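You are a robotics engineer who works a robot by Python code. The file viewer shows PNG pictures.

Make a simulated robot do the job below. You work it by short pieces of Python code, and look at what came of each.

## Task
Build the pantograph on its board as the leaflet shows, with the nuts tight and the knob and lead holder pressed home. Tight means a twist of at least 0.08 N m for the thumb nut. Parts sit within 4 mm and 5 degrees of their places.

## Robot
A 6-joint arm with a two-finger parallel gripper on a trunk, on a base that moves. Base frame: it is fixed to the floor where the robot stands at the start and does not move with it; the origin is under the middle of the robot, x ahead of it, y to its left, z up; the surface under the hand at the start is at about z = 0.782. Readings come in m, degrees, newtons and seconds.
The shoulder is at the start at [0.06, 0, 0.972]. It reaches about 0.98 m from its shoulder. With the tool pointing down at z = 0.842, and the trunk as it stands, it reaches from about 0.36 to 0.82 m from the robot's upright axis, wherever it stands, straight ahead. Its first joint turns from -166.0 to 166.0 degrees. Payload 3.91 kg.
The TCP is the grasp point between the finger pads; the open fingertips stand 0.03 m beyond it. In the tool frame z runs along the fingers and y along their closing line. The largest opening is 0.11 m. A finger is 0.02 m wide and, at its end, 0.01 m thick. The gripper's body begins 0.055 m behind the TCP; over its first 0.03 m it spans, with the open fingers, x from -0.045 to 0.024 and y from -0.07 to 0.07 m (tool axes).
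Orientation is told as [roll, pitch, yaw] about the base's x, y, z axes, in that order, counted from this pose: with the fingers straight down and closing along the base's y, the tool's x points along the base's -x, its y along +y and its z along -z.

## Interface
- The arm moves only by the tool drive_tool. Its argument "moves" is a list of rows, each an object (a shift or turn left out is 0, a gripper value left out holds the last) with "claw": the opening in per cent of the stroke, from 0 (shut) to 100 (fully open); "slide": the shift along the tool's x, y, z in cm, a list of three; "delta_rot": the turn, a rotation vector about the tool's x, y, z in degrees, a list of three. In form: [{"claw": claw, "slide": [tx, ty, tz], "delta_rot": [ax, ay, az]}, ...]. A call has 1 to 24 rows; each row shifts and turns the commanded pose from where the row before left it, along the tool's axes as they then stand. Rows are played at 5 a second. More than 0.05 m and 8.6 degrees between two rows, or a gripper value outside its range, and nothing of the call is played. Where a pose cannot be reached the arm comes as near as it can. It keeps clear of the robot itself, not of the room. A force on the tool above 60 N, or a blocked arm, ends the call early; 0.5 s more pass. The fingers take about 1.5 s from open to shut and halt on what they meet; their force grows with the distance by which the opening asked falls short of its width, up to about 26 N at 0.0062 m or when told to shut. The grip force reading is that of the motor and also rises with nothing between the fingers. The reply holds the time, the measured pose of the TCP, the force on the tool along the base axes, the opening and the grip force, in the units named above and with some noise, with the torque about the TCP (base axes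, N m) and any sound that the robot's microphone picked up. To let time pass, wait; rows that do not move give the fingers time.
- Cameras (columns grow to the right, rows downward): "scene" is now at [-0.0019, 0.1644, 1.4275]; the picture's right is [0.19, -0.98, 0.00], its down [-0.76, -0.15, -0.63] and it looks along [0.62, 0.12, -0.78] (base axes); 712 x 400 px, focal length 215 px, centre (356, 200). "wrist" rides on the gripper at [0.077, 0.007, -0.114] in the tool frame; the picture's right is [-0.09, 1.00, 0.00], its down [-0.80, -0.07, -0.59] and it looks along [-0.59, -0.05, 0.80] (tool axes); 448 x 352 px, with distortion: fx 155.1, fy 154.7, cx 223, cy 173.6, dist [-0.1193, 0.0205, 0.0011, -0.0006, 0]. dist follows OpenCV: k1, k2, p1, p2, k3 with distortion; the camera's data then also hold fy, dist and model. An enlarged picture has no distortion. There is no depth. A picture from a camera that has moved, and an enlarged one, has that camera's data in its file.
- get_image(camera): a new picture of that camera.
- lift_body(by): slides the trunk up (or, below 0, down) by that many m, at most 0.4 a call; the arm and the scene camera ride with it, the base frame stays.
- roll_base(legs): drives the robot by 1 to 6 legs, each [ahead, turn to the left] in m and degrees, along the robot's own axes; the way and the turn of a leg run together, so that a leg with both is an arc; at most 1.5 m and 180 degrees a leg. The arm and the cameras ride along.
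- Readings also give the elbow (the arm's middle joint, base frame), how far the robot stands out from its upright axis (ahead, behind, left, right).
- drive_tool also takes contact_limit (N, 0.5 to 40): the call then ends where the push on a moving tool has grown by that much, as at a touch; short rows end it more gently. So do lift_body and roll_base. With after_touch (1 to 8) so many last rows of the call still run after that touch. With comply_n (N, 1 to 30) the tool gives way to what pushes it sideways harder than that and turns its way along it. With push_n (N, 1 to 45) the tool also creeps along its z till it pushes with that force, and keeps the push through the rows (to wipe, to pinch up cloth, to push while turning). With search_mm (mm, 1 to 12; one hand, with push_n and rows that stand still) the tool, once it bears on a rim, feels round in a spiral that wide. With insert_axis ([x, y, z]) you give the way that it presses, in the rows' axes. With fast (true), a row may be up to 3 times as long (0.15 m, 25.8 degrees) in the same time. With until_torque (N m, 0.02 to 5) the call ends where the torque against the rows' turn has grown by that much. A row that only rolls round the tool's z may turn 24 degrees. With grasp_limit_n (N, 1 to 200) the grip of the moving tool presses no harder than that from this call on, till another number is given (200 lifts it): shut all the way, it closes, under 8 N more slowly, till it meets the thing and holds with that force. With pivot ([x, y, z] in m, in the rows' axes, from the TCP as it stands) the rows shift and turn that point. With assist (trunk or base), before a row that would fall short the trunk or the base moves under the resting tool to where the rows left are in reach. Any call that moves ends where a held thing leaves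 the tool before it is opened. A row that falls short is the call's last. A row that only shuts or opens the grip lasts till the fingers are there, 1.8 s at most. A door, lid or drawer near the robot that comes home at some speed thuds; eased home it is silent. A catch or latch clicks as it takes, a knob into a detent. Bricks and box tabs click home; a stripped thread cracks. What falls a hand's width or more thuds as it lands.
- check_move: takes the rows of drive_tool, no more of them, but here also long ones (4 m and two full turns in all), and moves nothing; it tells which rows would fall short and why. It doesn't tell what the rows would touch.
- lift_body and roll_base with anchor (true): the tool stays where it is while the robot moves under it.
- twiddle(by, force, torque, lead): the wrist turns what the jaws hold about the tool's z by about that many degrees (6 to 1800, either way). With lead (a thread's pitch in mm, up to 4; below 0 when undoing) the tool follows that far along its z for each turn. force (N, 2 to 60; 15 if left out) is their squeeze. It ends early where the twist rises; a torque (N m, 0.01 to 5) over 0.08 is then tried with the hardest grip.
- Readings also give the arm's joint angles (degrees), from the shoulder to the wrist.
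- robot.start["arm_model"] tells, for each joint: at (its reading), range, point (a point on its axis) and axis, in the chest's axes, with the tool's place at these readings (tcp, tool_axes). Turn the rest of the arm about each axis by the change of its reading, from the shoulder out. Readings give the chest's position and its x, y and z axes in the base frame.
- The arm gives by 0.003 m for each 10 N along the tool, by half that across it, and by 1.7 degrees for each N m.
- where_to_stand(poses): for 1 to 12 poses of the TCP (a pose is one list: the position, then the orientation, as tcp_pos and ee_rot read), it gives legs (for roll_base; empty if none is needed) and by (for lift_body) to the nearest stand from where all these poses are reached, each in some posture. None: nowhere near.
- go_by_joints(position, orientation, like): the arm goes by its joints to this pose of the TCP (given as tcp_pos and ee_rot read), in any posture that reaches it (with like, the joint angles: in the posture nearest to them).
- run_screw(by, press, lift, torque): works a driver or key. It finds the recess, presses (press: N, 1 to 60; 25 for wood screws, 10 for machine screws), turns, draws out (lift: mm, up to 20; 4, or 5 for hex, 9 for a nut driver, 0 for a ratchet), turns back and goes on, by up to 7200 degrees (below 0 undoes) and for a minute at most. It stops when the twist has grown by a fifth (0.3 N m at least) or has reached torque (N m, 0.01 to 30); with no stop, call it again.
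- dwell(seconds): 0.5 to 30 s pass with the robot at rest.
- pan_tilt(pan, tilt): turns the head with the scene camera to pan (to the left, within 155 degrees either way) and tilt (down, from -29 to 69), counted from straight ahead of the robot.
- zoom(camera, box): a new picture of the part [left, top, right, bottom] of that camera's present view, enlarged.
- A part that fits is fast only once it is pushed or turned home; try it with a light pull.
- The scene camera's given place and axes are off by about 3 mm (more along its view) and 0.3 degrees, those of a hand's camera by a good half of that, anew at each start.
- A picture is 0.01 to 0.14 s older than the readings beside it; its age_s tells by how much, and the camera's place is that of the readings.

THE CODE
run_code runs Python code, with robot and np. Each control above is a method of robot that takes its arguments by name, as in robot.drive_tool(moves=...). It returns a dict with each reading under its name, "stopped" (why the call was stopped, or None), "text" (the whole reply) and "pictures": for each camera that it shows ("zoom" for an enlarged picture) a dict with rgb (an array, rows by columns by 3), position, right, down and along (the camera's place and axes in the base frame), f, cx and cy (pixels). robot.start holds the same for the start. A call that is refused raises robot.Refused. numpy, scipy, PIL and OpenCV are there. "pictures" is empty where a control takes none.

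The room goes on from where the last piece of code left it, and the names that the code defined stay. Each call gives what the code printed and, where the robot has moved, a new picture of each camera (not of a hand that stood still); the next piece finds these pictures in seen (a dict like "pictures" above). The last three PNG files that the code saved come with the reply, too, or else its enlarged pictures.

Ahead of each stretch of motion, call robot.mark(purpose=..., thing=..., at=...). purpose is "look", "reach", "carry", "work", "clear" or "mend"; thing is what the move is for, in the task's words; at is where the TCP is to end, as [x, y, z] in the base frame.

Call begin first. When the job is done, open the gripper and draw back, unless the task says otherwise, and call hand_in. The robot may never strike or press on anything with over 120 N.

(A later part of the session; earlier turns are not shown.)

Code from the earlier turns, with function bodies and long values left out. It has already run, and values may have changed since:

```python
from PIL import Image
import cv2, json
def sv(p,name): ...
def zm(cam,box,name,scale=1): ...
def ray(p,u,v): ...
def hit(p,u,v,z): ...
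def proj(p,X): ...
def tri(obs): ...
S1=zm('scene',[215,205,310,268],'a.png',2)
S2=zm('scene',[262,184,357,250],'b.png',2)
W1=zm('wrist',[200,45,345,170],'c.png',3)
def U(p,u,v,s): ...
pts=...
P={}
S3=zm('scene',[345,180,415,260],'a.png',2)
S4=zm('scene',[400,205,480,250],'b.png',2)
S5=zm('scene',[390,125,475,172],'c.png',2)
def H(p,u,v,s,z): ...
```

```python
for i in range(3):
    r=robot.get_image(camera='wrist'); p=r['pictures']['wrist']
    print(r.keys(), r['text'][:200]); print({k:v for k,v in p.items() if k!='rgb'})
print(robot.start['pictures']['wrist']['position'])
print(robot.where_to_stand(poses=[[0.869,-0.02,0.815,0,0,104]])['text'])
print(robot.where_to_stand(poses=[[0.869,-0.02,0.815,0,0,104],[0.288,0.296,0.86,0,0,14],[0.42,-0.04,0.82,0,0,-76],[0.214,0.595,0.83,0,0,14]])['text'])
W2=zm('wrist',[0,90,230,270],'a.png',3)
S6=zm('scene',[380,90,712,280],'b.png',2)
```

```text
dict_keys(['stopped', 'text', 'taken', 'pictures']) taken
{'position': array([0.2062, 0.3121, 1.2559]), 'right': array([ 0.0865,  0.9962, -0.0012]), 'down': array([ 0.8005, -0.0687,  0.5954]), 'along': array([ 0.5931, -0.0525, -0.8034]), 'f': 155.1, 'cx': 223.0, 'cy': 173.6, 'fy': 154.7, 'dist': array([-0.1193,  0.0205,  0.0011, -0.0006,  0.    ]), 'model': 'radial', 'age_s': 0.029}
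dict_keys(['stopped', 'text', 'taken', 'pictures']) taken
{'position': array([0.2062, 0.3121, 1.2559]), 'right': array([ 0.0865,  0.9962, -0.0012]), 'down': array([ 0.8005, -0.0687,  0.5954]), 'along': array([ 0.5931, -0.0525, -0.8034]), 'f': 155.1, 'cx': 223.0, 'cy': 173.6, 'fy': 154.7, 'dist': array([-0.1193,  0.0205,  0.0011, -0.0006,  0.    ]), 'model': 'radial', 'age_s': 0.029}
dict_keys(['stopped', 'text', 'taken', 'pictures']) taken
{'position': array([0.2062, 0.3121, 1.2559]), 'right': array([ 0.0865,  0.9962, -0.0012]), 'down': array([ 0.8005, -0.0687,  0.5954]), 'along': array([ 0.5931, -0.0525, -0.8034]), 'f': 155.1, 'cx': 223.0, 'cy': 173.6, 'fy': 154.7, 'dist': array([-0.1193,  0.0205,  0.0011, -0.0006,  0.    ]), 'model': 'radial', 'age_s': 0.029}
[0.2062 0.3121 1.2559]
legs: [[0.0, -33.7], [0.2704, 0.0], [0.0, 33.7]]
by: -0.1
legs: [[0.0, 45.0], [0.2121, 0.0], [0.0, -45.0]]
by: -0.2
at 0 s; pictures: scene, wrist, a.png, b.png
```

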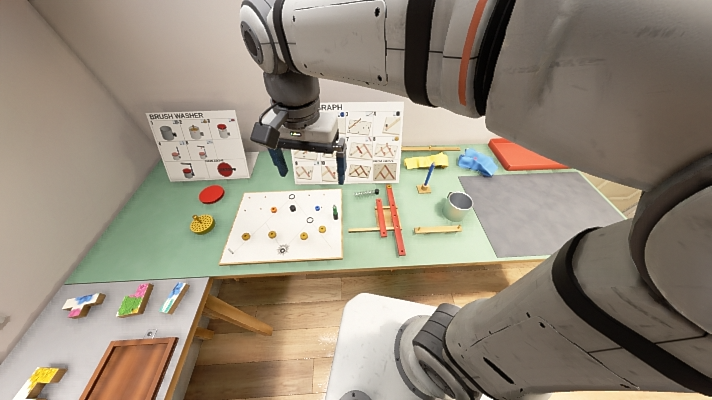

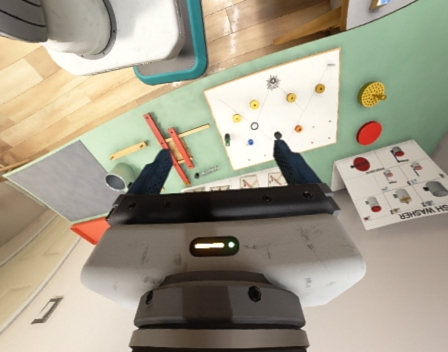

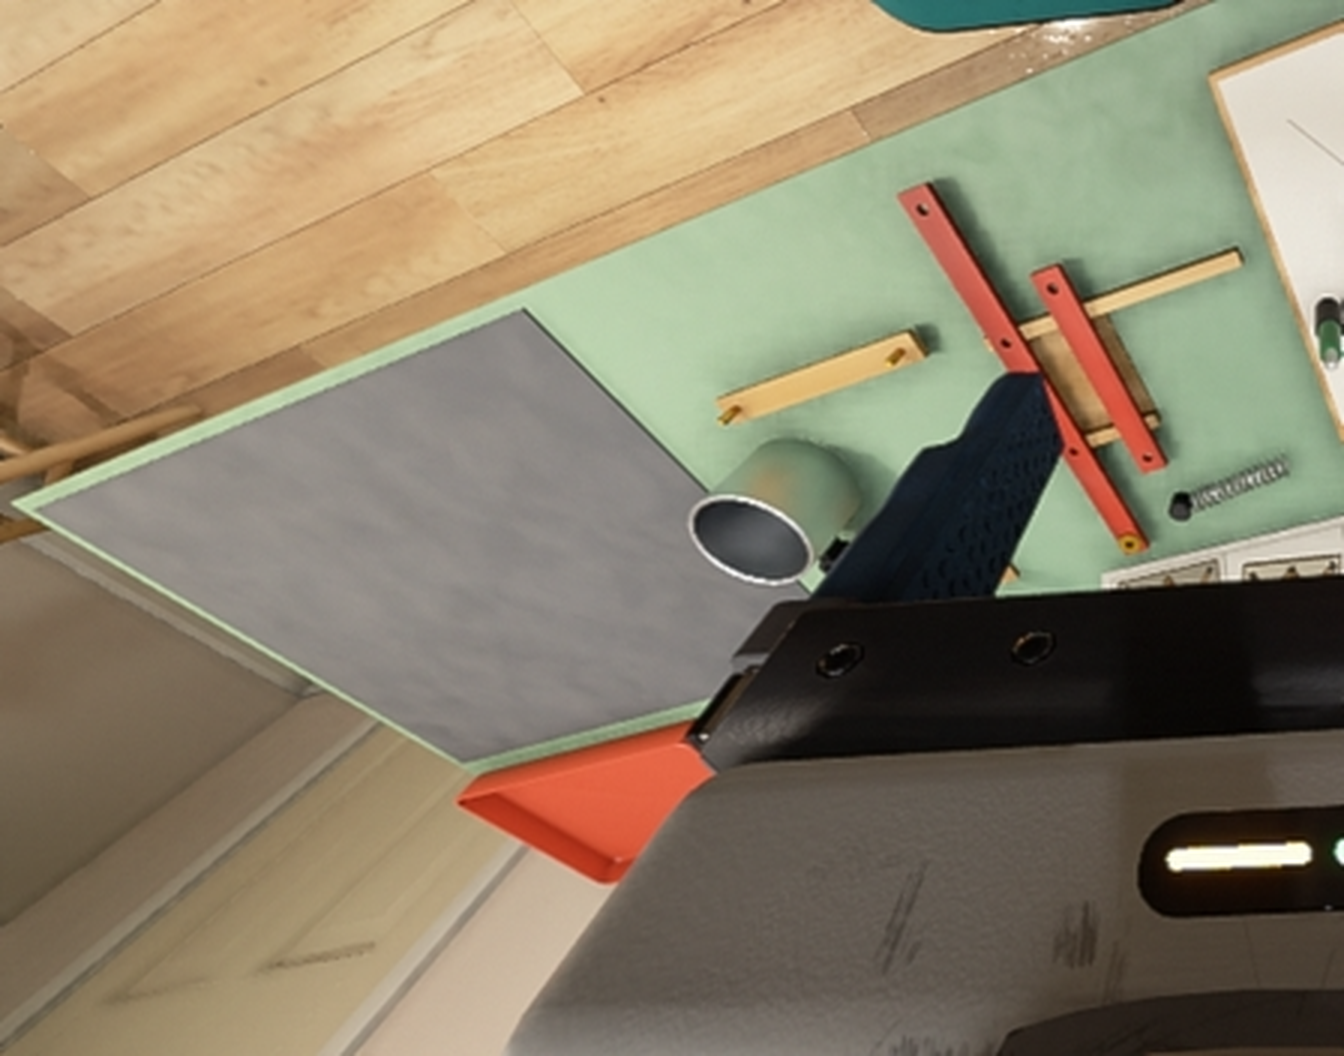

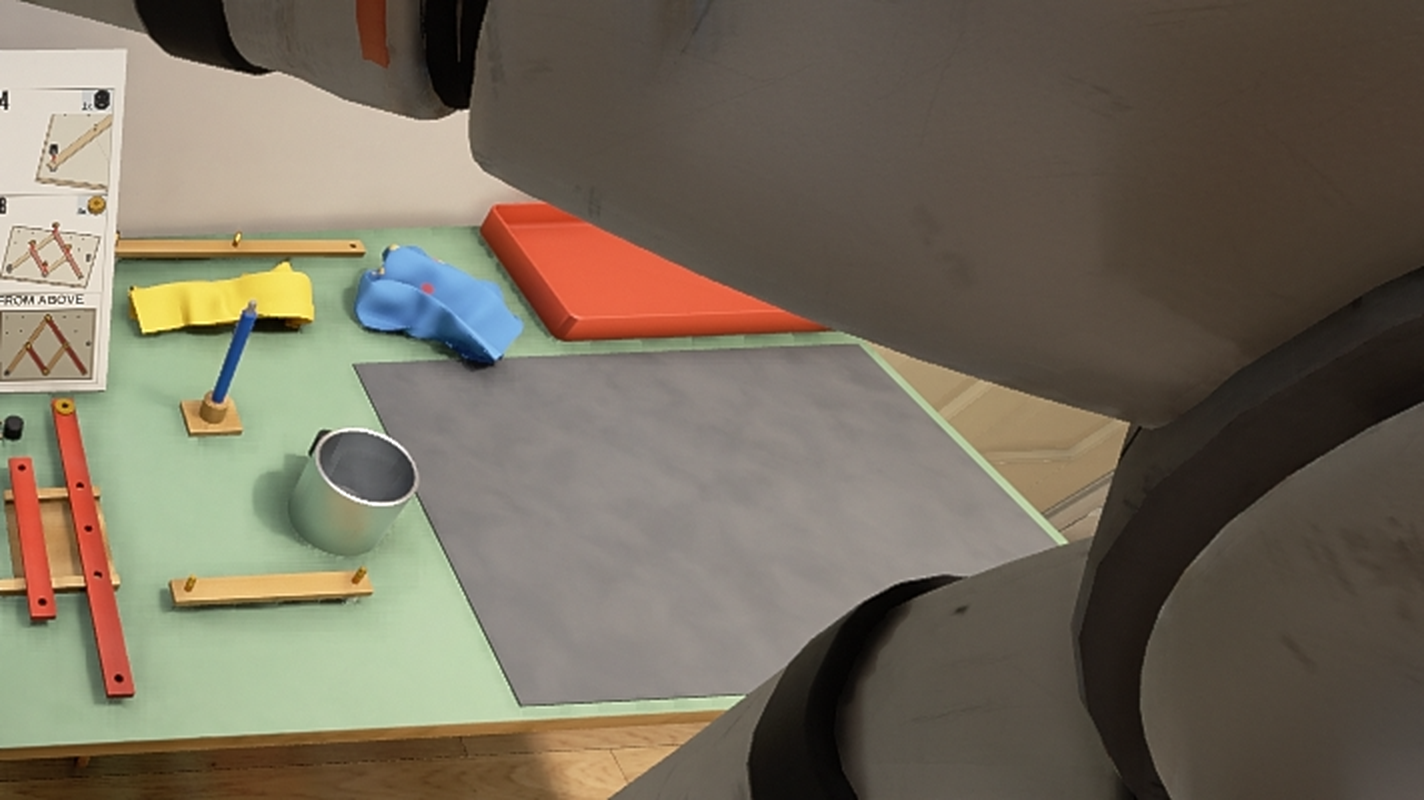

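```python
from scipy.spatial.transform import Rotation as Rot, Slerp
from scipy.optimize import least_squares
R0=np.diag([-1.,1,-1])
def Rof(rpy): return Rot.from_euler('xyz',rpy,degrees=True).as_matrix()@R0
def rpy_of(R): return Rot.from_matrix(R@R0).as_euler('xyz',degrees=True)
def Ry_(yaw): return Rof([0,0,yaw])
LAST=robot.start
CMD=[np.array([0.2842,0.3056,1.1422]),Ry_(0)]
def curve(pts,rad):
    pts=[np.array(p,float) for p in pts]; out=[pts[0]]
    for i in range(1,len(pts)-1):
        a,b,c=pts[i-1:i+2]; la=np.linalg.norm(a-b); lc=np.linalg.norm(c-b)
        if la<1e-6 or lc<1e-6: out.append(b); continue
        ra=min(rad,la*0.5); rc=min(rad,lc*0.5)
        p0=b+(a-b)/la*ra; p2=b+(c-b)/lc*rc
        for t in np.linspace(0,1,12): out.append((1-t)**2*p0+2*t*(1-t)*b+t*t*p2)
    out.append(pts[-1]); out=np.array(out)
    s=np.r_[0,np.cumsum(np.linalg.norm(np.diff(out,axis=0),axis=1))]
    return out,s
def rows_from(poses,start):
    p,R=start; rows=[]
    for q,Q in poses:
        rows.append({'slide':[float(x) for x in R.T@(q-p)*100],'delta_rot':[float(x) for x in Rot.from_matrix(R.T@Q).as_rotvec(degrees=True)]}); p,R=q,Q
    return rows
def plan(pts,R1=None,step=0.04,rad=0.04,rw=(0,1),start=None,rstep=8.4):
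    p0,Ra=start or CMD
    if R1 is None: R1=Ra
    elif np.isscalar(R1): R1=Ry_(R1)
    c,s=curve([p0]+list(pts),rad); L=max(s[-1],1e-9)
    rv=Rot.from_matrix(Ra.T@R1).as_rotvec()
    for n in range(1,200):
        w=np.ones(n)
        if n>=3: w[0]=0.5; w[-1]=0.4
        if n>=6: w[1]=0.85; w[-2]=0.75; w[0]=0.4; w[-1]=0.3
        t=np.cumsum(w)/w.sum()
        f=np.clip((t-rw[0])/(rw[1]-rw[0]),0,1)
        if np.max(np.diff(np.r_[0,t]))*L<=step and np.max(np.diff(np.r_[0,f]))*np.degrees(np.linalg.norm(rv))<=rstep: break
    poses=[(np.array([np.interp(ti*L,s,c[:,k]) for k in range(3)]),Ra@Rot.from_rotvec(rv*fi).as_matrix()) for ti,fi in zip(t,f)]
    return poses
def show(r):
    print('t',r['time_s'],'stop',r['stopped'],'| tcp',r['tcp_pos'],r['ee_rot'],'| F',r['contact_force'],'T',r['ft_torque'],'| w',r['width'],'g',r['grasp_force'],'| j',r['joint angles'])
def drive(rows,**kw):
    global LAST
    r=robot.drive_tool(moves=rows,**kw); LAST=r; show(r); return r
def go(pts,R1=None,claw=None,claw_at=0,tail=0,step=0.04,rad=0.04,rw=(0,1),**kw):
    global CMD
    poses=plan(pts,R1,step,rad,rw); rows=rows_from(poses,CMD)
    if claw is not None: rows[min(claw_at,len(rows)-1)]['claw']=float(claw/0.11*100)
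    rows+= [{'slide':[0,0,0]} for _ in range(tail)]
    for i in range(0,len(rows),24):
        r=drive(rows[i:i+24],**kw)
        if r['stopped']: break
    if r['stopped']: CMD=[np.array(r['tcp_pos']),Rof(r['ee_rot'])]
    else: CMD=list(poses[-1])
    print('   cmd',CMD[0],rpy_of(CMD[1]),'rows',len(rows))
    return r
robot.mark(purpose='reach',thing='thumb nut lying where the long red bar goes',at=[0.345,0.341,0.92])
r=go([[0.345,0.341,0.98],[0.345,0.341,0.92]],-52,claw=0.042)
print(r['text'])
```

```text
t 2.2 stop None | tcp [0.3439, 0.3409, 0.9198] [-0.1, -0.2, -52.0] | F [0.6, 0.4, 0.1] T [0.01, 0.01, 0.03] | w 0.0423 g 0.1 | j [-50.3, 15.9, 0.0, 116.5, 0.0, 47.9, 102.3]
   cmd [0.345 0.341 0.92 ] [  0.   0. -52.] rows 8
time_s: 2.2
tcp_pos: [0.3439, 0.3409, 0.9198]
ee_rot: [-0.1, -0.2, -52.0]
contact_force: [0.6, 0.4, 0.1]
ft_torque: [0.01, 0.01, 0.03]
width: 0.0423
grasp_force: 0.1
joint angles: [-50.3, 15.9, 0.0, 116.5, 0.0, 47.9, 102.3]
elbow: [0.1533, 0.1117, 1.3464]
joints allow a turn about the tool's z of: [70.0, -270.0]
trunk travel left (down, up): [-0.397, 0.213]
robot x, y, heading: [-0.0003, 0.0027, -0.1]
stands out: [0.403, 0.26, 0.434, 0.263]
chest position: [-0.0002, -0.0003, 0.9714]
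chest axes: [[1.0, 0.0, 0.0001], [0.0, 1.0, -0.0001], [-0.0001, 0.0001, 1.0]]
head pan, tilt: [10.8, 51.1]
at 2 s; pictures: scene, wrist
```

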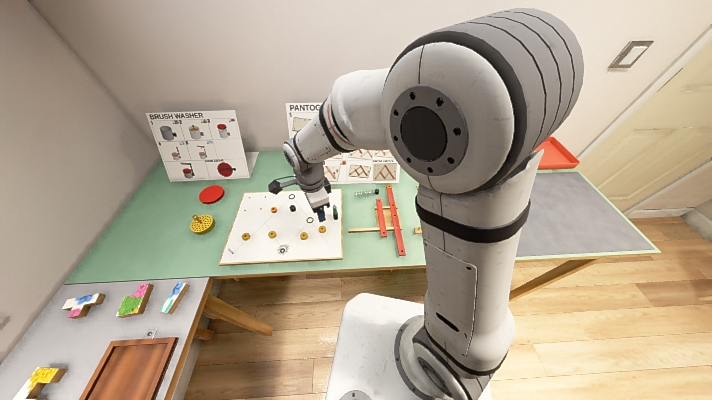

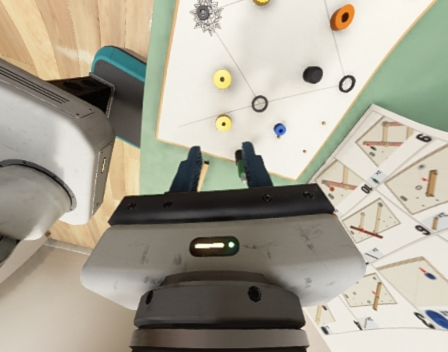

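```python
print({k:v for k,v in seen['wrist'].items() if k!='rgb'})
print({k:v for k,v in r['pictures'].get('wrist',{}).items() if k!='rgb'})
print({k:v for k,v in seen['scene'].items() if k!='rgb'})
zm('scene',[280,100,335,140],'a.png',2)
z=zm('wrist',[300,100,448,340],'b.png',3)
Image.open('b.png').rotate(180+55,expand=False).save('b.png')
W3=zm('wrist',[150,0,370,175],'c.png',3)
```

```text
{'position': array([0.3021, 0.4072, 1.0346]), 'right': array([ 0.8387,  0.5445, -0.0034]), 'down': array([ 0.4391, -0.6729,  0.5953]), 'along': array([ 0.3218, -0.5008, -0.8035]), 'f': 155.1, 'cx': 223.0, 'cy': 173.6, 'fy': 154.7, 'dist': array([-0.1193,  0.0205,  0.0011, -0.0006,  0.    ]), 'model': 'radial', 'age_s': 0.039}
{}
{'position': array([-0.002 ,  0.1644,  1.4275]), 'right': array([ 0.1881, -0.9822,  0.0001]), 'down': array([-0.7646, -0.1465, -0.6277]), 'along': array([ 0.6165,  0.118 , -0.7785]), 'f': 215.0, 'cx': 356.0, 'cy': 200.0, 'age_s': 0.052}
at 2 s; pictures: a.png, b.png, c.png
```

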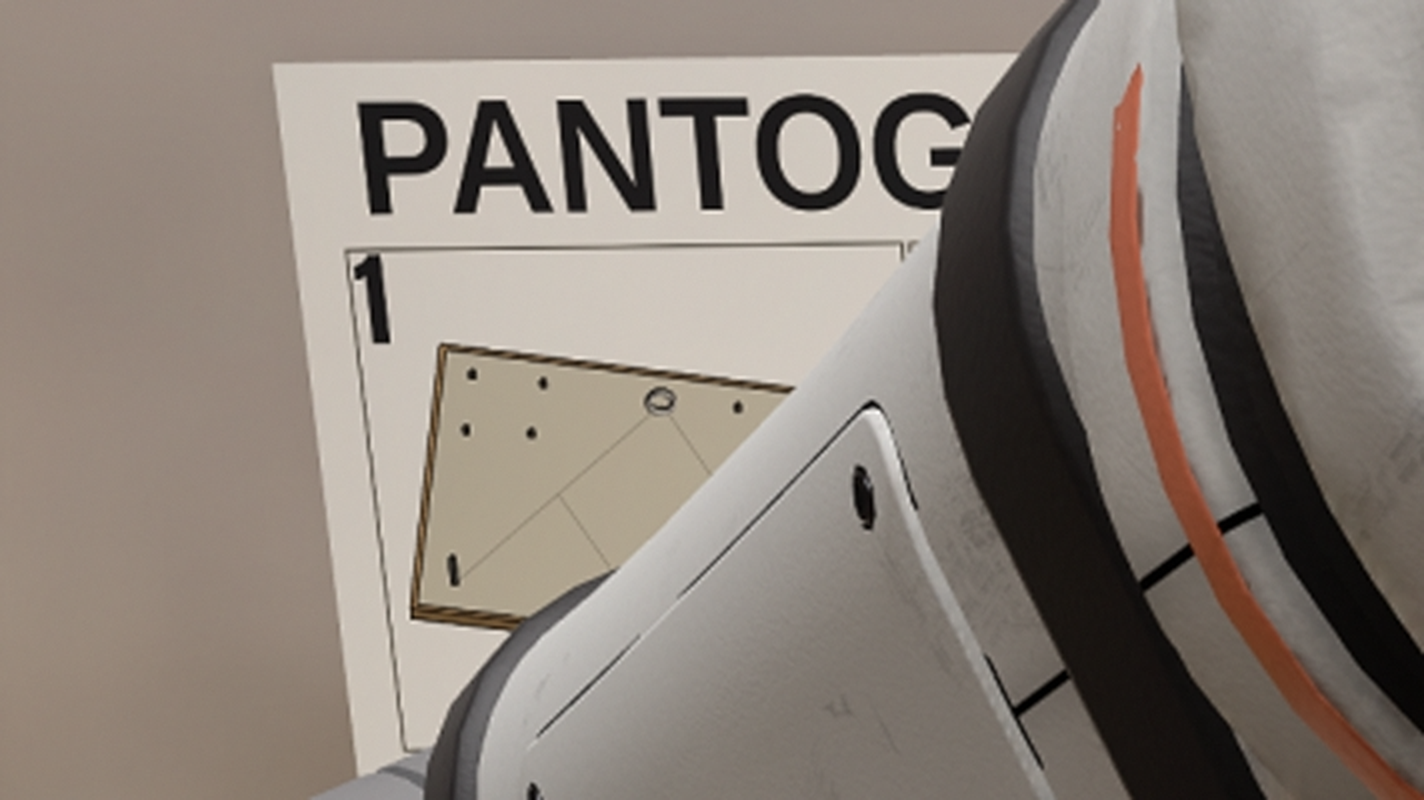

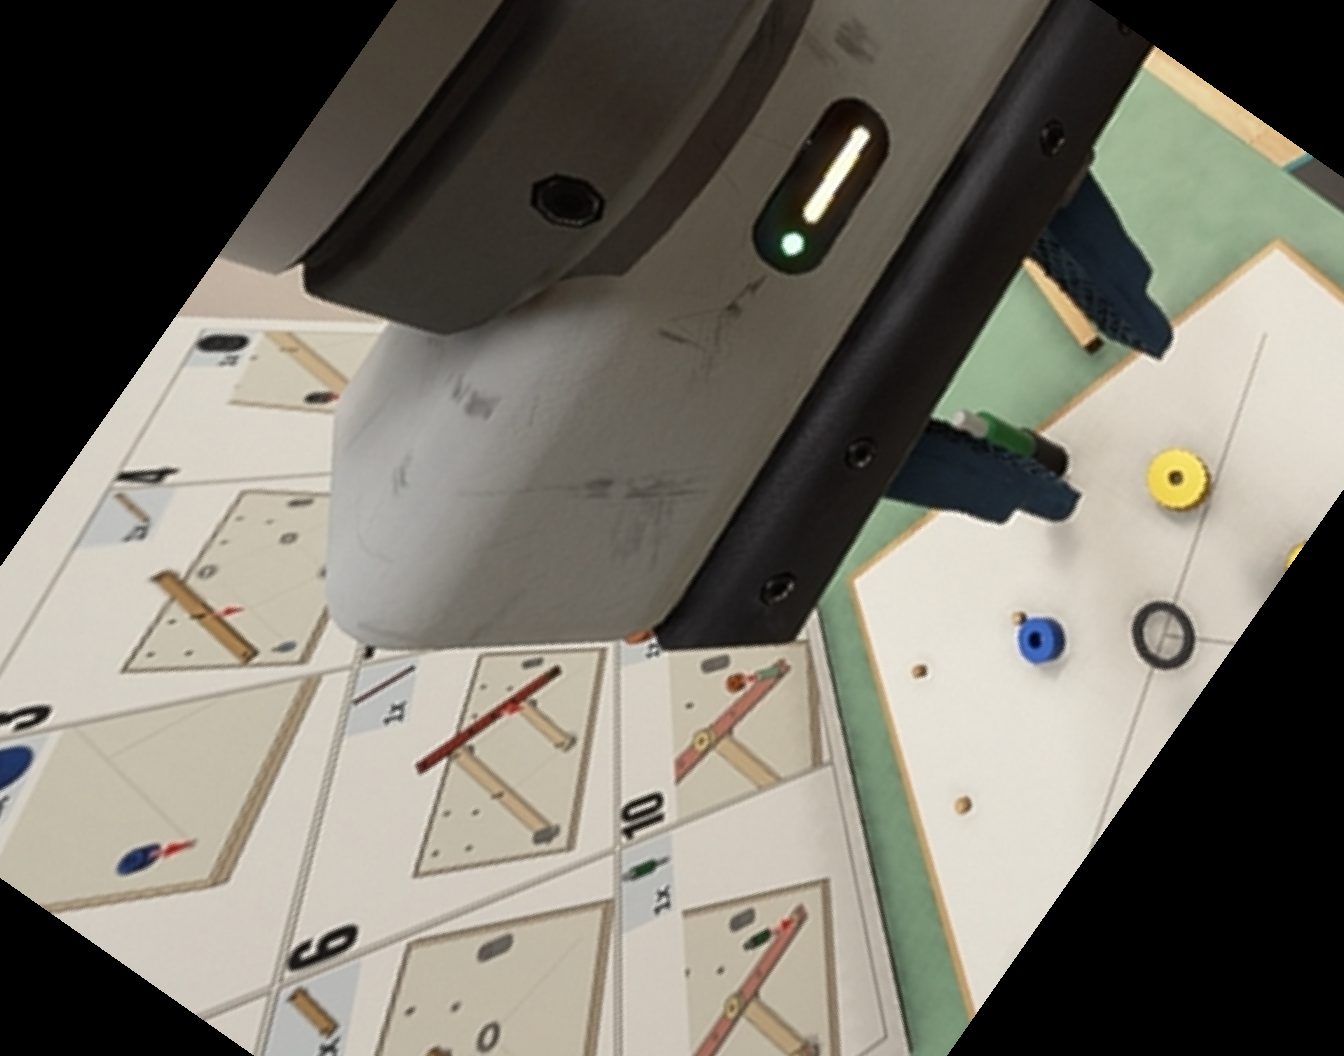

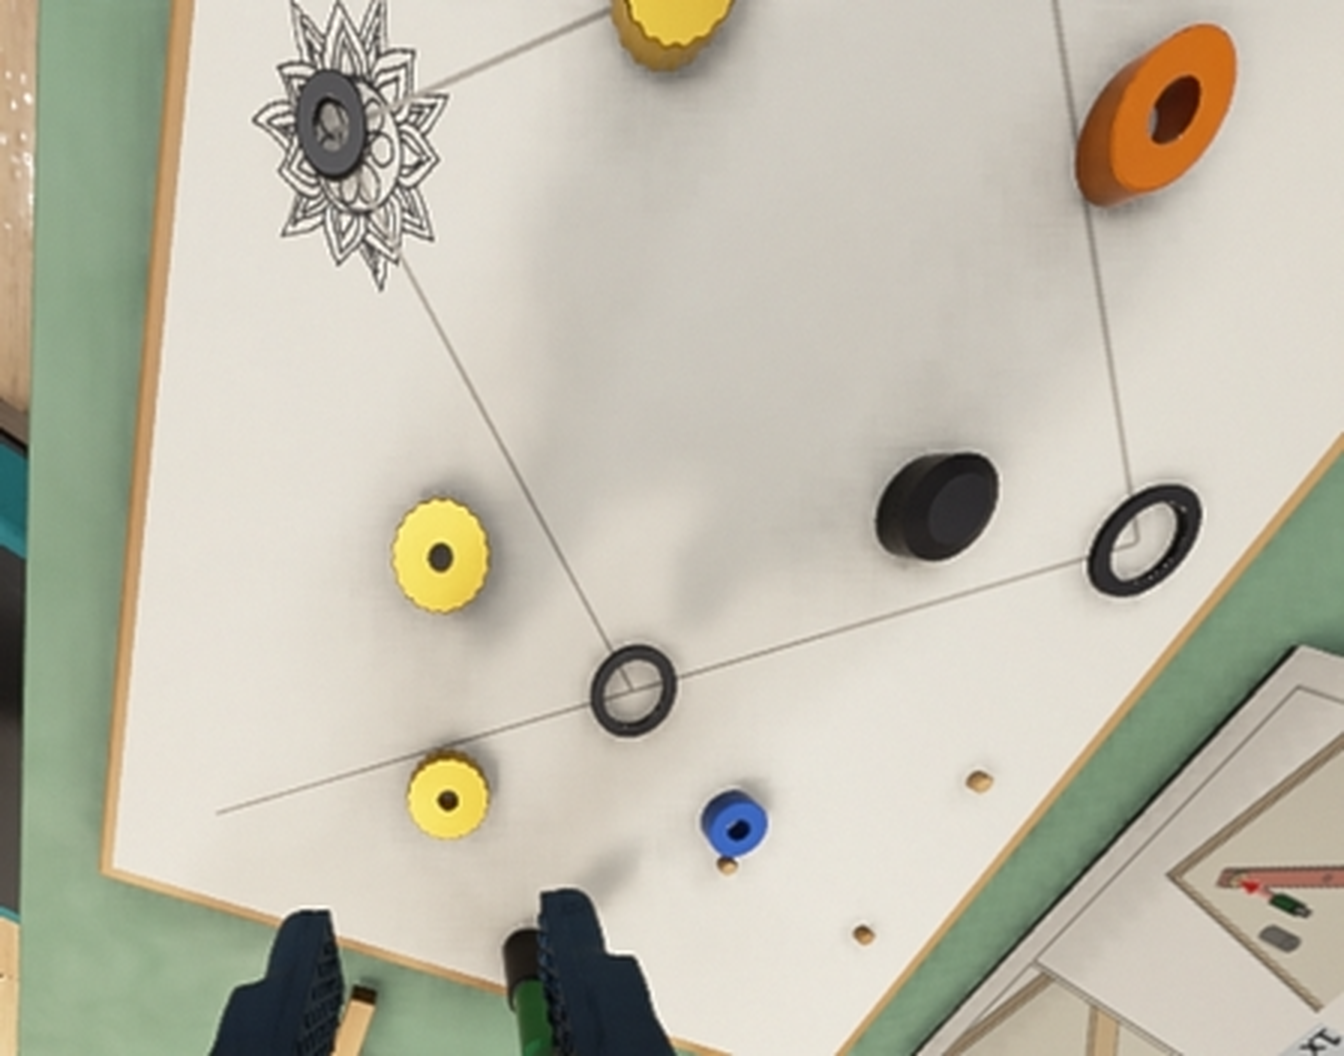

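```python
from scipy.ndimage import map_coordinates, gaussian_filter, gaussian_filter1d
CAL={'wrist':np.zeros(6),'scene':np.zeros(6)}
def camR(p):
    M=np.stack([p['right'],p['down'],p['along']],1); u,_,vt=np.linalg.svd(M); return u@vt
def camname(p): return 'wrist' if p['rgb'].shape[1]==448 else 'scene'
def fix(p,cal=None):
    c=(cal or CAL)[camname(p)]; R=camR(p); R2=R@Rot.from_rotvec(c[3:]).as_matrix()
    q=dict(p); q['position']=np.array(p['position'])+R@c[:3]; q['right'],q['down'],q['along']=R2.T; return q
def view(cam): return robot.get_image(camera=cam)['pictures'][cam]
def zoomat(cam,X,mag=6,base=None):
    p=base or view(cam); q=fix(p); Xc=camR(q).T@(np.array(X)-q['position']); x0,y0=Xc[:2]/Xc[2]
    h,w=p['rgb'].shape[:2]; hw=w/2/mag/p['f']; hh=h/2/mag/p['f']
    def d(x,y):
        if 'dist' in p:
            k1,k2,p1,p2,k3=p['dist']; r2=x*x+y*y; s=1+k1*r2+k2*r2*r2
            x,y=x*s+2*p1*x*y+p2*(r2+2*x*x), y*s+p1*(r2+2*y*y)+2*p2*x*y
        return p['cx']+p['f']*x,p['cy']+p.get('fy',p['f'])*y
    box=[d(x0-hw,y0)[0],d(x0,y0-hh)[1],d(x0+hw,y0)[0],d(x0,y0+hh)[1]]
    box=[int(round(max(0,box[0]))),int(round(max(0,box[1]))),int(round(min(w,box[2]))),int(round(min(h,box[3])))]
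    return robot.zoom(camera=cam,box=box)['pictures']['zoom']
def sample(q,X,img):
    uv=np.atleast_2d(proj(q,X.reshape(-1,3)))
    return np.stack([map_coordinates(img[...,c],[uv[:,1],uv[:,0]],order=1,mode='constant') for c in range(3)],-1).reshape(X.shape[:-1]+(3,))
def ortho(p,C,half=0.02,n=400):
    q=fix(p); a=np.linspace(half,-half,n); X=np.zeros((n,n,3)); X[...,0]=C[0]+a[:,None]; X[...,1]=C[1]+a[None,:]; X[...,2]=C[2]
    return sample(q,X,p['rgb'].astype(float)).clip(0,255).astype(np.uint8)
def circ(p,C,r,win=0.0012,sign=0,ang=(0,360),fixr=False,iters=3,gam=1.0):
    q=fix(p); C=np.array(C,float); img=255*(p['rgb'].astype(float)/255)**gam
    th=np.radians(np.linspace(ang[0],ang[1],90,endpoint=False))
    for it in range(iters):
        w=win if it==0 else min(win,max(win*0.5,0.0005))
        rs=np.linspace(max(r-w,1e-4),r+w,61)
        X=np.zeros((len(th),len(rs),3)); X[...,0]=C[0]+np.cos(th)[:,None]*rs; X[...,1]=C[1]+np.sin(th)[:,None]*rs; X[...,2]=C[2]
        I=sample(q,X,img); pix=np.linalg.norm(C-q['position'])/q['f']
        G=gaussian_filter1d(I,max(1,0.6*pix/(rs[1]-rs[0])),axis=1,order=1,mode='nearest')
        g=np.linalg.norm(G,axis=2) if sign==0 else sign*G.sum(2)
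        k=g.argmax(1); E=X[np.arange(len(th)),k,:2]; ok=(k>0)&(k<60)
        E=E[ok]
        f=(lambda x:np.linalg.norm(E-x[:2],axis=1)-(r if fixr else x[2]))
        s=least_squares(f,[C[0],C[1],r],loss='cauchy',f_scale=max(0.00008,0.3*pix),x_scale=0.001)
        C[:2]=s.x[:2]; r=r if fixr else s.x[2]
    res=np.median(np.abs(s.fun))
    return dict(C=C,r=r,res=res,E=E,p=p,uv=proj(q,C))
def tile(fits,name,half=0.018,n=400,cols=3,gam=1.0):
    ims=[]
    for lab,f in fits:
        fl=f if isinstance(f,list) else [f]; f=fl[0]
        im=ortho(f['p'],f['C'],half,n); im=np.ascontiguousarray((255*(im/255.)**gam).astype(np.uint8)); s=(n-1)/2/half
        for g in fl:
            for t in np.linspace(0,2*np.pi,24,endpoint=False):
                e=g['C'][:2]+g['r']*np.array([np.cos(t),np.sin(t)])
                cv2.circle(im,(int(round((n-1)/2-(e[1]-f['C'][1])*s)),int(round((n-1)/2-(e[0]-f['C'][0])*s))),1,(0,255,255),-1)
        cv2.putText(im,str(lab),(4,16),0,0.55,(255,0,255),1); ims.append(im)
    while len(ims)%cols: ims.append(np.zeros_like(ims[0]))
    Image.fromarray(np.vstack([np.hstack(ims[i:i+cols]) for i in range(0,len(ims),cols)])).save(name)
OBS=[]  # (name, picture, u, v, sigma_px)
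for k,v in pts.items():
    if k in('lead_base','post_base','ringT','ringR'): continue
    for p,u,w in v: OBS.append((k,p,u,w,0.7))
for k,p,u,v,s in [('lineend',W3,217,813,3),('ringR_j',W3,633,690,3),('ringR_j',S2,718,443,2),('ringR_j',W1,478,736,3),('apex',W3,1137,541,3),('apex',S2,500,159,2),('junction',S2,178,467,2),
  ('nut3',W3,440,557,3),('nut4',W3,448,800,3),('orange',W3,1175,109,3),('blue',W3,738,830,3),('knob',W3,958,508,3),('corner_FR',W3,112,868,3),('corner_FR',W1,120,479,3),('corner_FR',S3,325,768,2),('corner_BR',S2,1087,66,2)]:
    _,a,b=U(p,u,v,s); OBS.append((k,p,a,b,0.7))
FLAT=['lineend','ringR_j','apex','junction','corner_FR','corner_paper_FL','corner_BR']
ZB=0.794; FEAT={}; ZPRI={}
def ba(verbose=True,zb_prior=None):
    global ZB
    names=sorted({o[0] for o in OBS if sum(1 for x in OBS if x[0]==o[0])>1 or o[0] in FLAT})
    obs=[o for o in OBS if o[0] in names]
    for n_ in names:
        if n_ not in FEAT:
            o=[o for o in obs if o[0]==n_][-1]; FEAT[n_]=hit(fix(o[1]),o[2],o[3],0.80)
    idx=np.array([names.index(o[0]) for o in obs]); Rs=np.array([camR(o[1]) for o in obs]); Ps=np.array([o[1]['position'] for o in obs])
    isw=np.array([camname(o[1])=='wrist' for o in obs]); F=np.array([o[1]['f'] for o in obs]); UV=np.array([[o[2]-o[1]['cx'],o[3]-o[1]['cy']] for o in obs]); SG=np.array([o[4] for o in obs])
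    fl=[names.index(k) for k in FLAT if k in names]
    def res(x):
        X=x[13:].reshape(-1,3); Xc=np.einsum('nji,nj->ni',Rs,X[idx]-Ps)
        for m,c in((isw,x[:6]),(~isw,x[6:12])): Xc[m]=(Xc[m]-c[:3])@Rot.from_rotvec(c[3:]).as_matrix()
        e=(F[:,None]*Xc[:,:2]/Xc[:,2:]-UV)/SG[:,None]
        pr=np.r_[x[:6]/[.002,.002,.003,.003,.003,.003],x[6:12]/[.003,.003,.006,.0055,.0055,.0055],(X[fl,2]-x[12])/0.0001]
        if zb_prior: pr=np.r_[pr,(x[12]-zb_prior[0])/zb_prior[1]]
        return np.r_[e.ravel(),pr]
    x0=np.r_[CAL['wrist'],CAL['scene'],ZB,np.concatenate([FEAT[n_] for n_ in names])]
    s=least_squares(res,x0,x_scale=0.001,loss='soft_l1',f_scale=2); x=s.x
    sd=np.sqrt(np.diag(np.linalg.pinv(s.jac.T@s.jac)))
    CAL['wrist']=x[:6];CAL['scene']=x[6:12];ZB=x[12]
    for i,n_ in enumerate(names): FEAT[n_]=x[13+3*i:16+3*i]
    print('wrist',x[:3]*1e3,np.degrees(x[3:6]),'sd',sd[:3]*1e3,np.degrees(sd[3:6])); print('scene',x[6:9]*1e3,np.degrees(x[9:12])); print('ZB',round(ZB,4),round(sd[12],4))
    e=np.linalg.norm(s.fun[:2*len(obs)].reshape(-1,2),axis=1); print('rms',np.sqrt((e**2).mean()/2).round(2),'worst',[(obs[i][0],camname(obs[i][1]),i,e[i].round(1)) for i in np.argsort(-e)[:5]])
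    if verbose:
        for i,n_ in enumerate(names):
            if verbose is True or n_ in verbose: print(' ',n_,FEAT[n_],(sd[13+3*i:16+3*i]*1e3).round(2))
ba()
```

```text
wrist [ 0.6393  1.1848 -0.9297] [-0.0036  0.1106  0.0531] sd [1.1043 1.5983 2.2362] [0.1373 0.1448 0.1515]
scene [1.785  1.9019 6.5885] [-0.2824  0.1616  0.0454]
ZB 0.7916 0.0026
rms 0.41 worst [('knob', 'wrist', np.int64(19), np.float64(2.1)), ('junction', 'wrist', np.int64(5), np.float64(1.2)), ('knob', 'scene', np.int64(18), np.float64(1.0)), ('corner_paper_FL', 'wrist', np.int64(3), np.float64(0.9)), ('knob', 'wrist', np.int64(37), np.float64(0.8))]
  apex [0.4635 0.4962 0.7916] [1.16 1.38 2.65]
  blue [0.4259 0.3835 0.8051] [1.29 1.01 3.04]
  corner_BR [0.5355 0.325  0.7916] [1.46 1.14 2.65]
  corner_FR [0.2657 0.2584 0.7916] [0.81 0.86 2.65]
  corner_paper_FL [0.1777 0.6153 0.7916] [1.33 1.72 2.65]
  junction [0.3388 0.5445 0.7916] [1.02 1.43 2.65]
  knob [0.4096 0.4699 0.8086] [1.8  1.6  3.86]
  lead_top [0.3995 0.3089 0.8734] [2.3  0.95 3.99]
  lineend [0.2878 0.2946 0.7916] [0.76 0.83 2.65]
  nut1 [0.2731 0.579  0.8032] [1.47 2.39 4.  ]
  nut2 [0.2959 0.4976 0.8034] [1.56 1.93 4.04]
  nut3 [0.3099 0.3932 0.8038] [0.87 0.96 2.76]
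  nut4 [0.3458 0.342  0.8033] [0.89 0.86 2.77]
  orange [0.3908 0.5344 0.8047] [1.7  2.18 4.  ]
  peg5 [0.4349 0.3712 0.8   ] [3.03 1.57 5.09]
  post_top [0.2134 0.5932 0.8219] [1.27 2.2  3.54]
  ringR_j [0.3754 0.3958 0.7916] [0.81 0.97 2.65]
at 2 s; pictures: none, as the robot has not moved
```

```python
fits=[]
bw=view('wrist'); bs=view('scene')
for n_,rh in [('nut4',0.003),('nut3',0.003),('blue',0.0036),('orange',0.004)]:
    for cam,b in(('wrist',bw),('scene',bs)):
        p=zoomat(cam,FEAT[n_],6,b); f=circ(p,FEAT[n_],rh,0.001,sign=1)
        print(n_,cam,p['f'],f['C'],round(f['r']*1e3,2),round(f['res']*1e3,3)); fits.append((n_+cam,f))
tile(fits,'a.png',cols=4,n=360)
```

```text
nut4 wrist 916.6 [0.346  0.3419 0.8033] 3.29 0.033
nut4 scene 1283.3 [0.3456 0.342  0.8033] 3.23 0.056
nut3 wrist 913.1 [0.3103 0.3931 0.8038] 3.3 0.034
nut3 scene 1283.3 [0.3095 0.3931 0.8038] 3.22 0.045
blue wrist 887.8 [0.4261 0.3837 0.8051] 3.44 0.034
blue scene 1283.3 [0.4257 0.3833 0.8051] 3.65 0.092
orange wrist 883.3 [0.391  0.5342 0.8047] 4.49 0.017
orange scene 1283.3 [0.3904 0.5343 0.8047] 4.36 0.037
at 2 s; pictures: a.png
```

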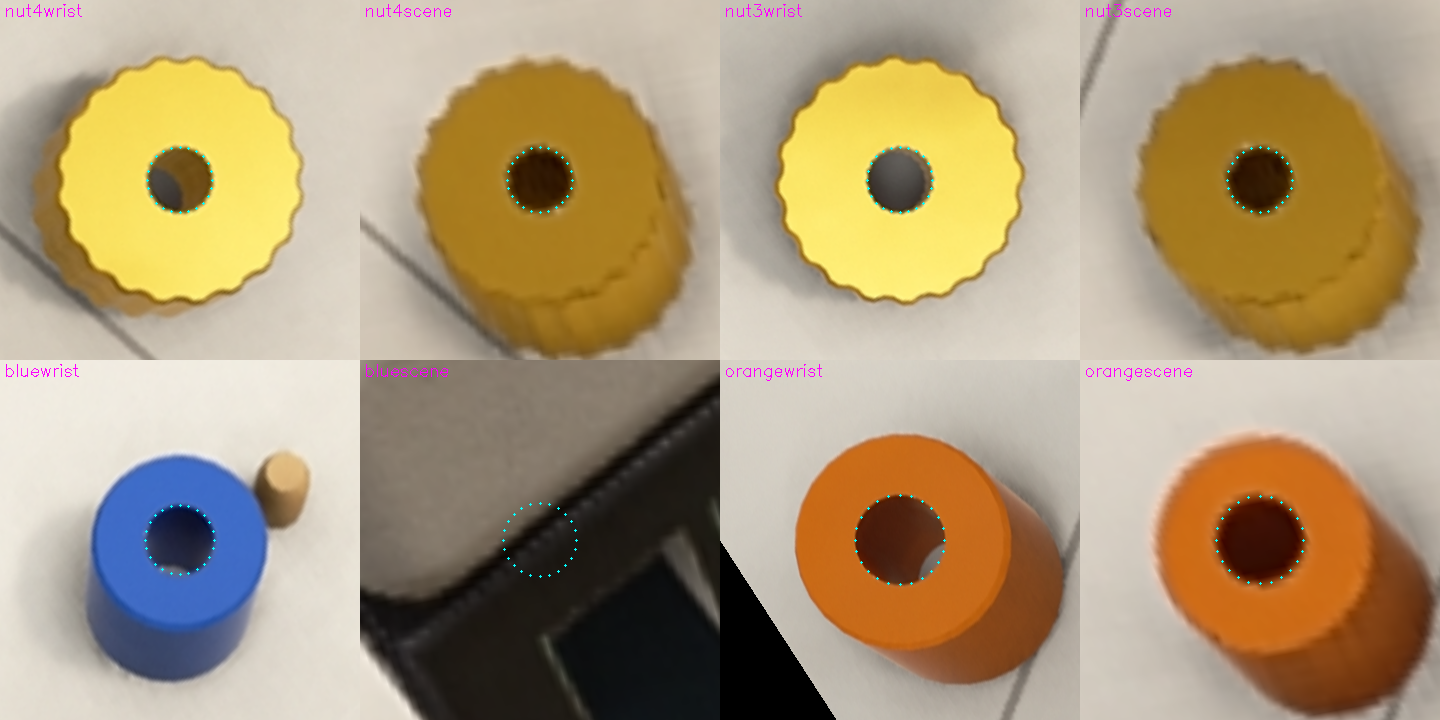

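```python
for cam,b in(('wrist',bw),('scene',bs)):
    ref=circ(zoomat(cam,FEAT['nut3'],6,b),FEAT['nut3'],0.0033,0.001,sign=1)
    for m in (1.5,2,2.5,3,4,5,9):
        p=zoomat(cam,FEAT['nut3'],m,b); f=circ(p,FEAT['nut3'],0.0033,0.0018,sign=1)
        d=f['uv']-proj(fix(p),ref['C']); print(cam,m,p['f'],(f['C']-ref['C'])*1e3, d/(1-p['f']/ref['p']['f']))
```

```text
wrist 1.5 218.4 [-0.3669  0.1156  0.    ] [-0.36   -0.5151]
wrist 2 287.2 [-0.2214  0.1402  0.    ] [-0.2353 -0.603 ]
wrist 2.5 360.3 [-0.1756  0.0809  0.    ] [-0.315  -0.5881]
wrist 3 436.7 [-0.1386  0.081   0.    ] [-0.3101 -0.7253]
wrist 4 587.6 [-0.0806  0.0736  0.    ] [-0.2341 -1.052 ]
wrist 5 753.8 [-0.0061  0.0585  0.    ] [ 0.5848 -1.3672]
wrist 9 1351.2 [-0.0095  0.0599  0.    ] [-0.3518  0.9421]
scene 1.5 322.0 [0.3152 0.9032 0.    ] [-0.4658 -0.2602]
scene 2 429.9 [0.6324 0.6764 0.    ] [-0.4017 -0.6115]
scene 2.5 537.0 [0.2289 0.687  0.    ] [-0.7659 -0.4128]
scene 3 645.8 [0.3408 0.3412 0.    ] [-0.3939 -0.6558]
scene 4 859.8 [0.0227 0.3475 0.    ] [-1.2097 -0.2875]
scene 5 1074.8 [-0.0334  0.114   0.    ] [-1.1377  0.0963]
scene 9 1937.3 [-0.2102 -0.0898  0.    ] [-0.0836 -1.0747]
at 2 s; pictures: 053_zoom.png, 054_zoom.png, 055_zoom.png
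```

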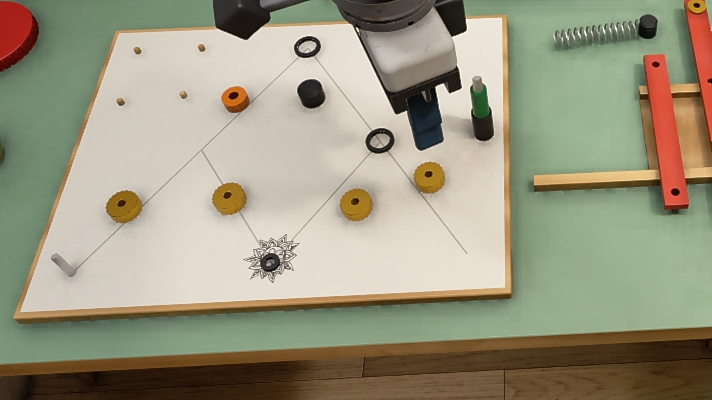

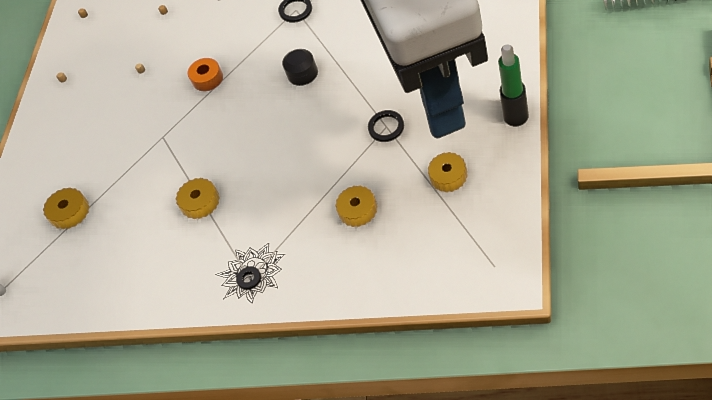

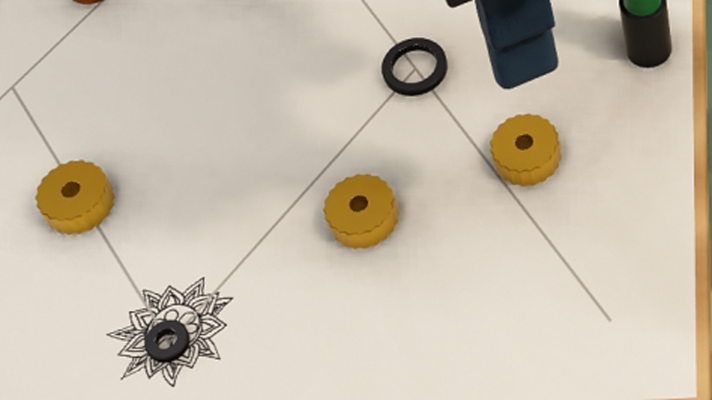

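```python
def sample(q,X,img):
    uv=np.atleast_2d(proj(q,X.reshape(-1,3)))-0.5
    return np.stack([map_coordinates(img[...,c],[uv[:,1],uv[:,0]],order=1,mode='constant') for c in range(3)],-1).reshape(X.shape[:-1]+(3,))
def U(p,u,v,s): return (p,(u+0.5)/s,(v+0.5)/s)
OBS=[(k,p,u+0.5,v+0.5,s) for k,p,u,v,s in OBS]
def darkline(p,C,d,t0,t1,win=0.0018):
    q=fix(p); d=np.array([d[0],d[1],0]);d/=np.linalg.norm(d); n=np.array([-d[1],d[0],0])
    ts=np.linspace(t0,t1,30); ss=np.linspace(-win,win,81)
    X=np.array(C)+ts[:,None,None]*d+ss[None,:,None]*n
    I=sample(q,X,p['rgb'].astype(float)).sum(2); G=gaussian_filter1d(I,0.0004/(ss[1]-ss[0]),axis=1,order=2,mode='nearest')
    s=ss[G.argmax(1)]; m=np.median(s); s2=s[np.abs(s-m)<0.0003]
    return n[:2],n[:2]@np.array(C)[:2]+s2.mean(),len(s2)
def cross(p,name):
    a=FEAT['apex']-FEAT['junction']; b=FEAT['lineend']-FEAT['apex']; C=FEAT[name]
    L={'apex':[(-a,.001,.005),(b,.001,.005),(-a,.015,.022),(b,.015,.022)],'junction':[(a,-.015,.015),(b,.002,.015)],'ringR_j':[(b,-.005,.005),(-a,.001,.005),(-a,.015,.022),(b,.015,.022),(-b,.015,.022)]}[name]
    o=[darkline(p,C,*l) for l in L]; o2=[x for x in o if x[2]>20]
    A=np.array([x[0] for x in o2]);B=np.array([x[1] for x in o2]); x=np.linalg.lstsq(A,B,rcond=None)[0]; C=np.r_[x,C[2]]
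    return dict(C=C,r=0.002,res=np.abs(A@x-B).max(),p=p,uv=proj(fix(p),C))
RH={'nut':0.0033,'blu':0.0035,'ora':0.0045}
def meas(items,name='a.png',half=0.018,gam=1.0):
    B={}; fits=[]
    for it in items:
        n_,cam=it[:2]
        try:
            if isinstance(cam,str):
                if cam not in B: B[cam]=view(cam)
                p=zoomat(cam,FEAT[n_],6,B[cam])
            else: p=cam
            if n_ in('apex','junction','ringR_j'): f=cross(p,n_)
            else:
                kw=dict(win=0.0012,sign=1); kw.update(it[2] if len(it)>2 else {}); f=circ(p,FEAT[n_],kw.pop('r',RH.get(n_[:3],0.0035)),**kw)
        except Exception as e: print(n_,'failed',repr(e)[:80]); continue
        f['n']=n_; print(len(fits),n_,camname(p),f['C'],'d',((f['C']-FEAT[n_])[:2]*1e3).round(2),'r',round(f['r']*1e3,2),'res',round(f['res']*1e3,3)); fits.append((f"{len(fits)} {n_} {camname(p)}",f))
    tile(fits,name,half=half,cols=min(5,len(fits)),n=280,gam=gam); return [f for _,f in fits]
def keep(fits,skip=(),sg=0.35):
    for i,f in enumerate(fits):
        if i in skip: continue
        OBS[:]=[o for o in OBS if not(o[0]==f['n'] and o[1] is f['p'])]
        OBS.append((f['n'],f['p'],f['uv'][0],f['uv'][1],sg))
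F=meas([(n,'wrist') for n in('nut4','nut3','blue','orange','apex','ringR_j')]+[(n,'scene') for n in('nut1','nut2','nut3','nut4','orange','apex','junction','ringR_j')]+[('blue',S2)]+[(n,W1,dict(win=.002)) for n in('nut1','nut2','nut3','nut4','orange','blue','junction')])
```

```text
0 nut4 wrist [0.3462 0.3418 0.8033] d [ 0.4  -0.13] r 3.29 res 0.022
1 nut3 wrist [0.3104 0.393  0.8038] d [ 0.53 -0.16] r 3.3 res 0.04
2 blue wrist [0.4263 0.3836 0.8051] d [0.35 0.11] r 3.44 res 0.04
3 orange wrist [0.3911 0.5342 0.8047] d [ 0.37 -0.18] r 4.49 res 0.02
4 apex wrist [0.4645 0.4963 0.7916] d [0.98 0.01] r 2.0 res 0.011
5 ringR_j wrist [0.3762 0.3954 0.7916] d [ 0.81 -0.46] r 2.0 res 0.03
6 nut1 scene [0.2726 0.5784 0.8032] d [-0.5  -0.69] r 3.2 res 0.067
7 nut2 scene [0.2954 0.4972 0.8034] d [-0.5  -0.34] r 3.18 res 0.04
8 nut3 scene [0.3093 0.3927 0.8038] d [-0.64 -0.47] r 3.22 res 0.042
9 nut4 scene [0.3454 0.3416 0.8033] d [-0.41 -0.36] r 3.22 res 0.061
10 orange scene [0.3901 0.5339 0.8047] d [-0.69 -0.51] r 4.37 res 0.044
11 apex scene [0.4637 0.496  0.7916] d [ 0.14 -0.2 ] r 2.0 res 0.026
12 junction scene [0.3386 0.5446 0.7916] d [-0.15  0.1 ] r 2.0 res 0.0
13 ringR_j scene [0.3756 0.3954 0.7916] d [ 0.23 -0.41] r 2.0 res 0.031
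14 blue scene [0.4255 0.383  0.8051] d [-0.42 -0.5 ] r 3.41 res 0.032
15 nut1 wrist [0.2739 0.5794 0.8032] d [0.73 0.37] r 3.17 res 0.05
16 nut2 wrist [0.2968 0.4982 0.8034] d [0.92 0.6 ] r 3.05 res 0.058
17 nut3 wrist [0.3107 0.3934 0.8038] d [0.79 0.23] r 3.06 res 0.063
18 nut4 wrist [0.3467 0.3421 0.8033] d [0.95 0.16] r 3.03 res 0.069
19 orange wrist [0.3918 0.5354 0.8047] d [1.07 1.02] r 4.04 res 0.071
20 blue wrist [0.4272 0.384  0.8051] d [1.28 0.5 ] r 2.99 res 0.085
21 junction wrist [0.3396 0.5454 0.7916] d [0.82 0.89] r 2.0 res 0.0
at 2 s; pictures: a.png
```

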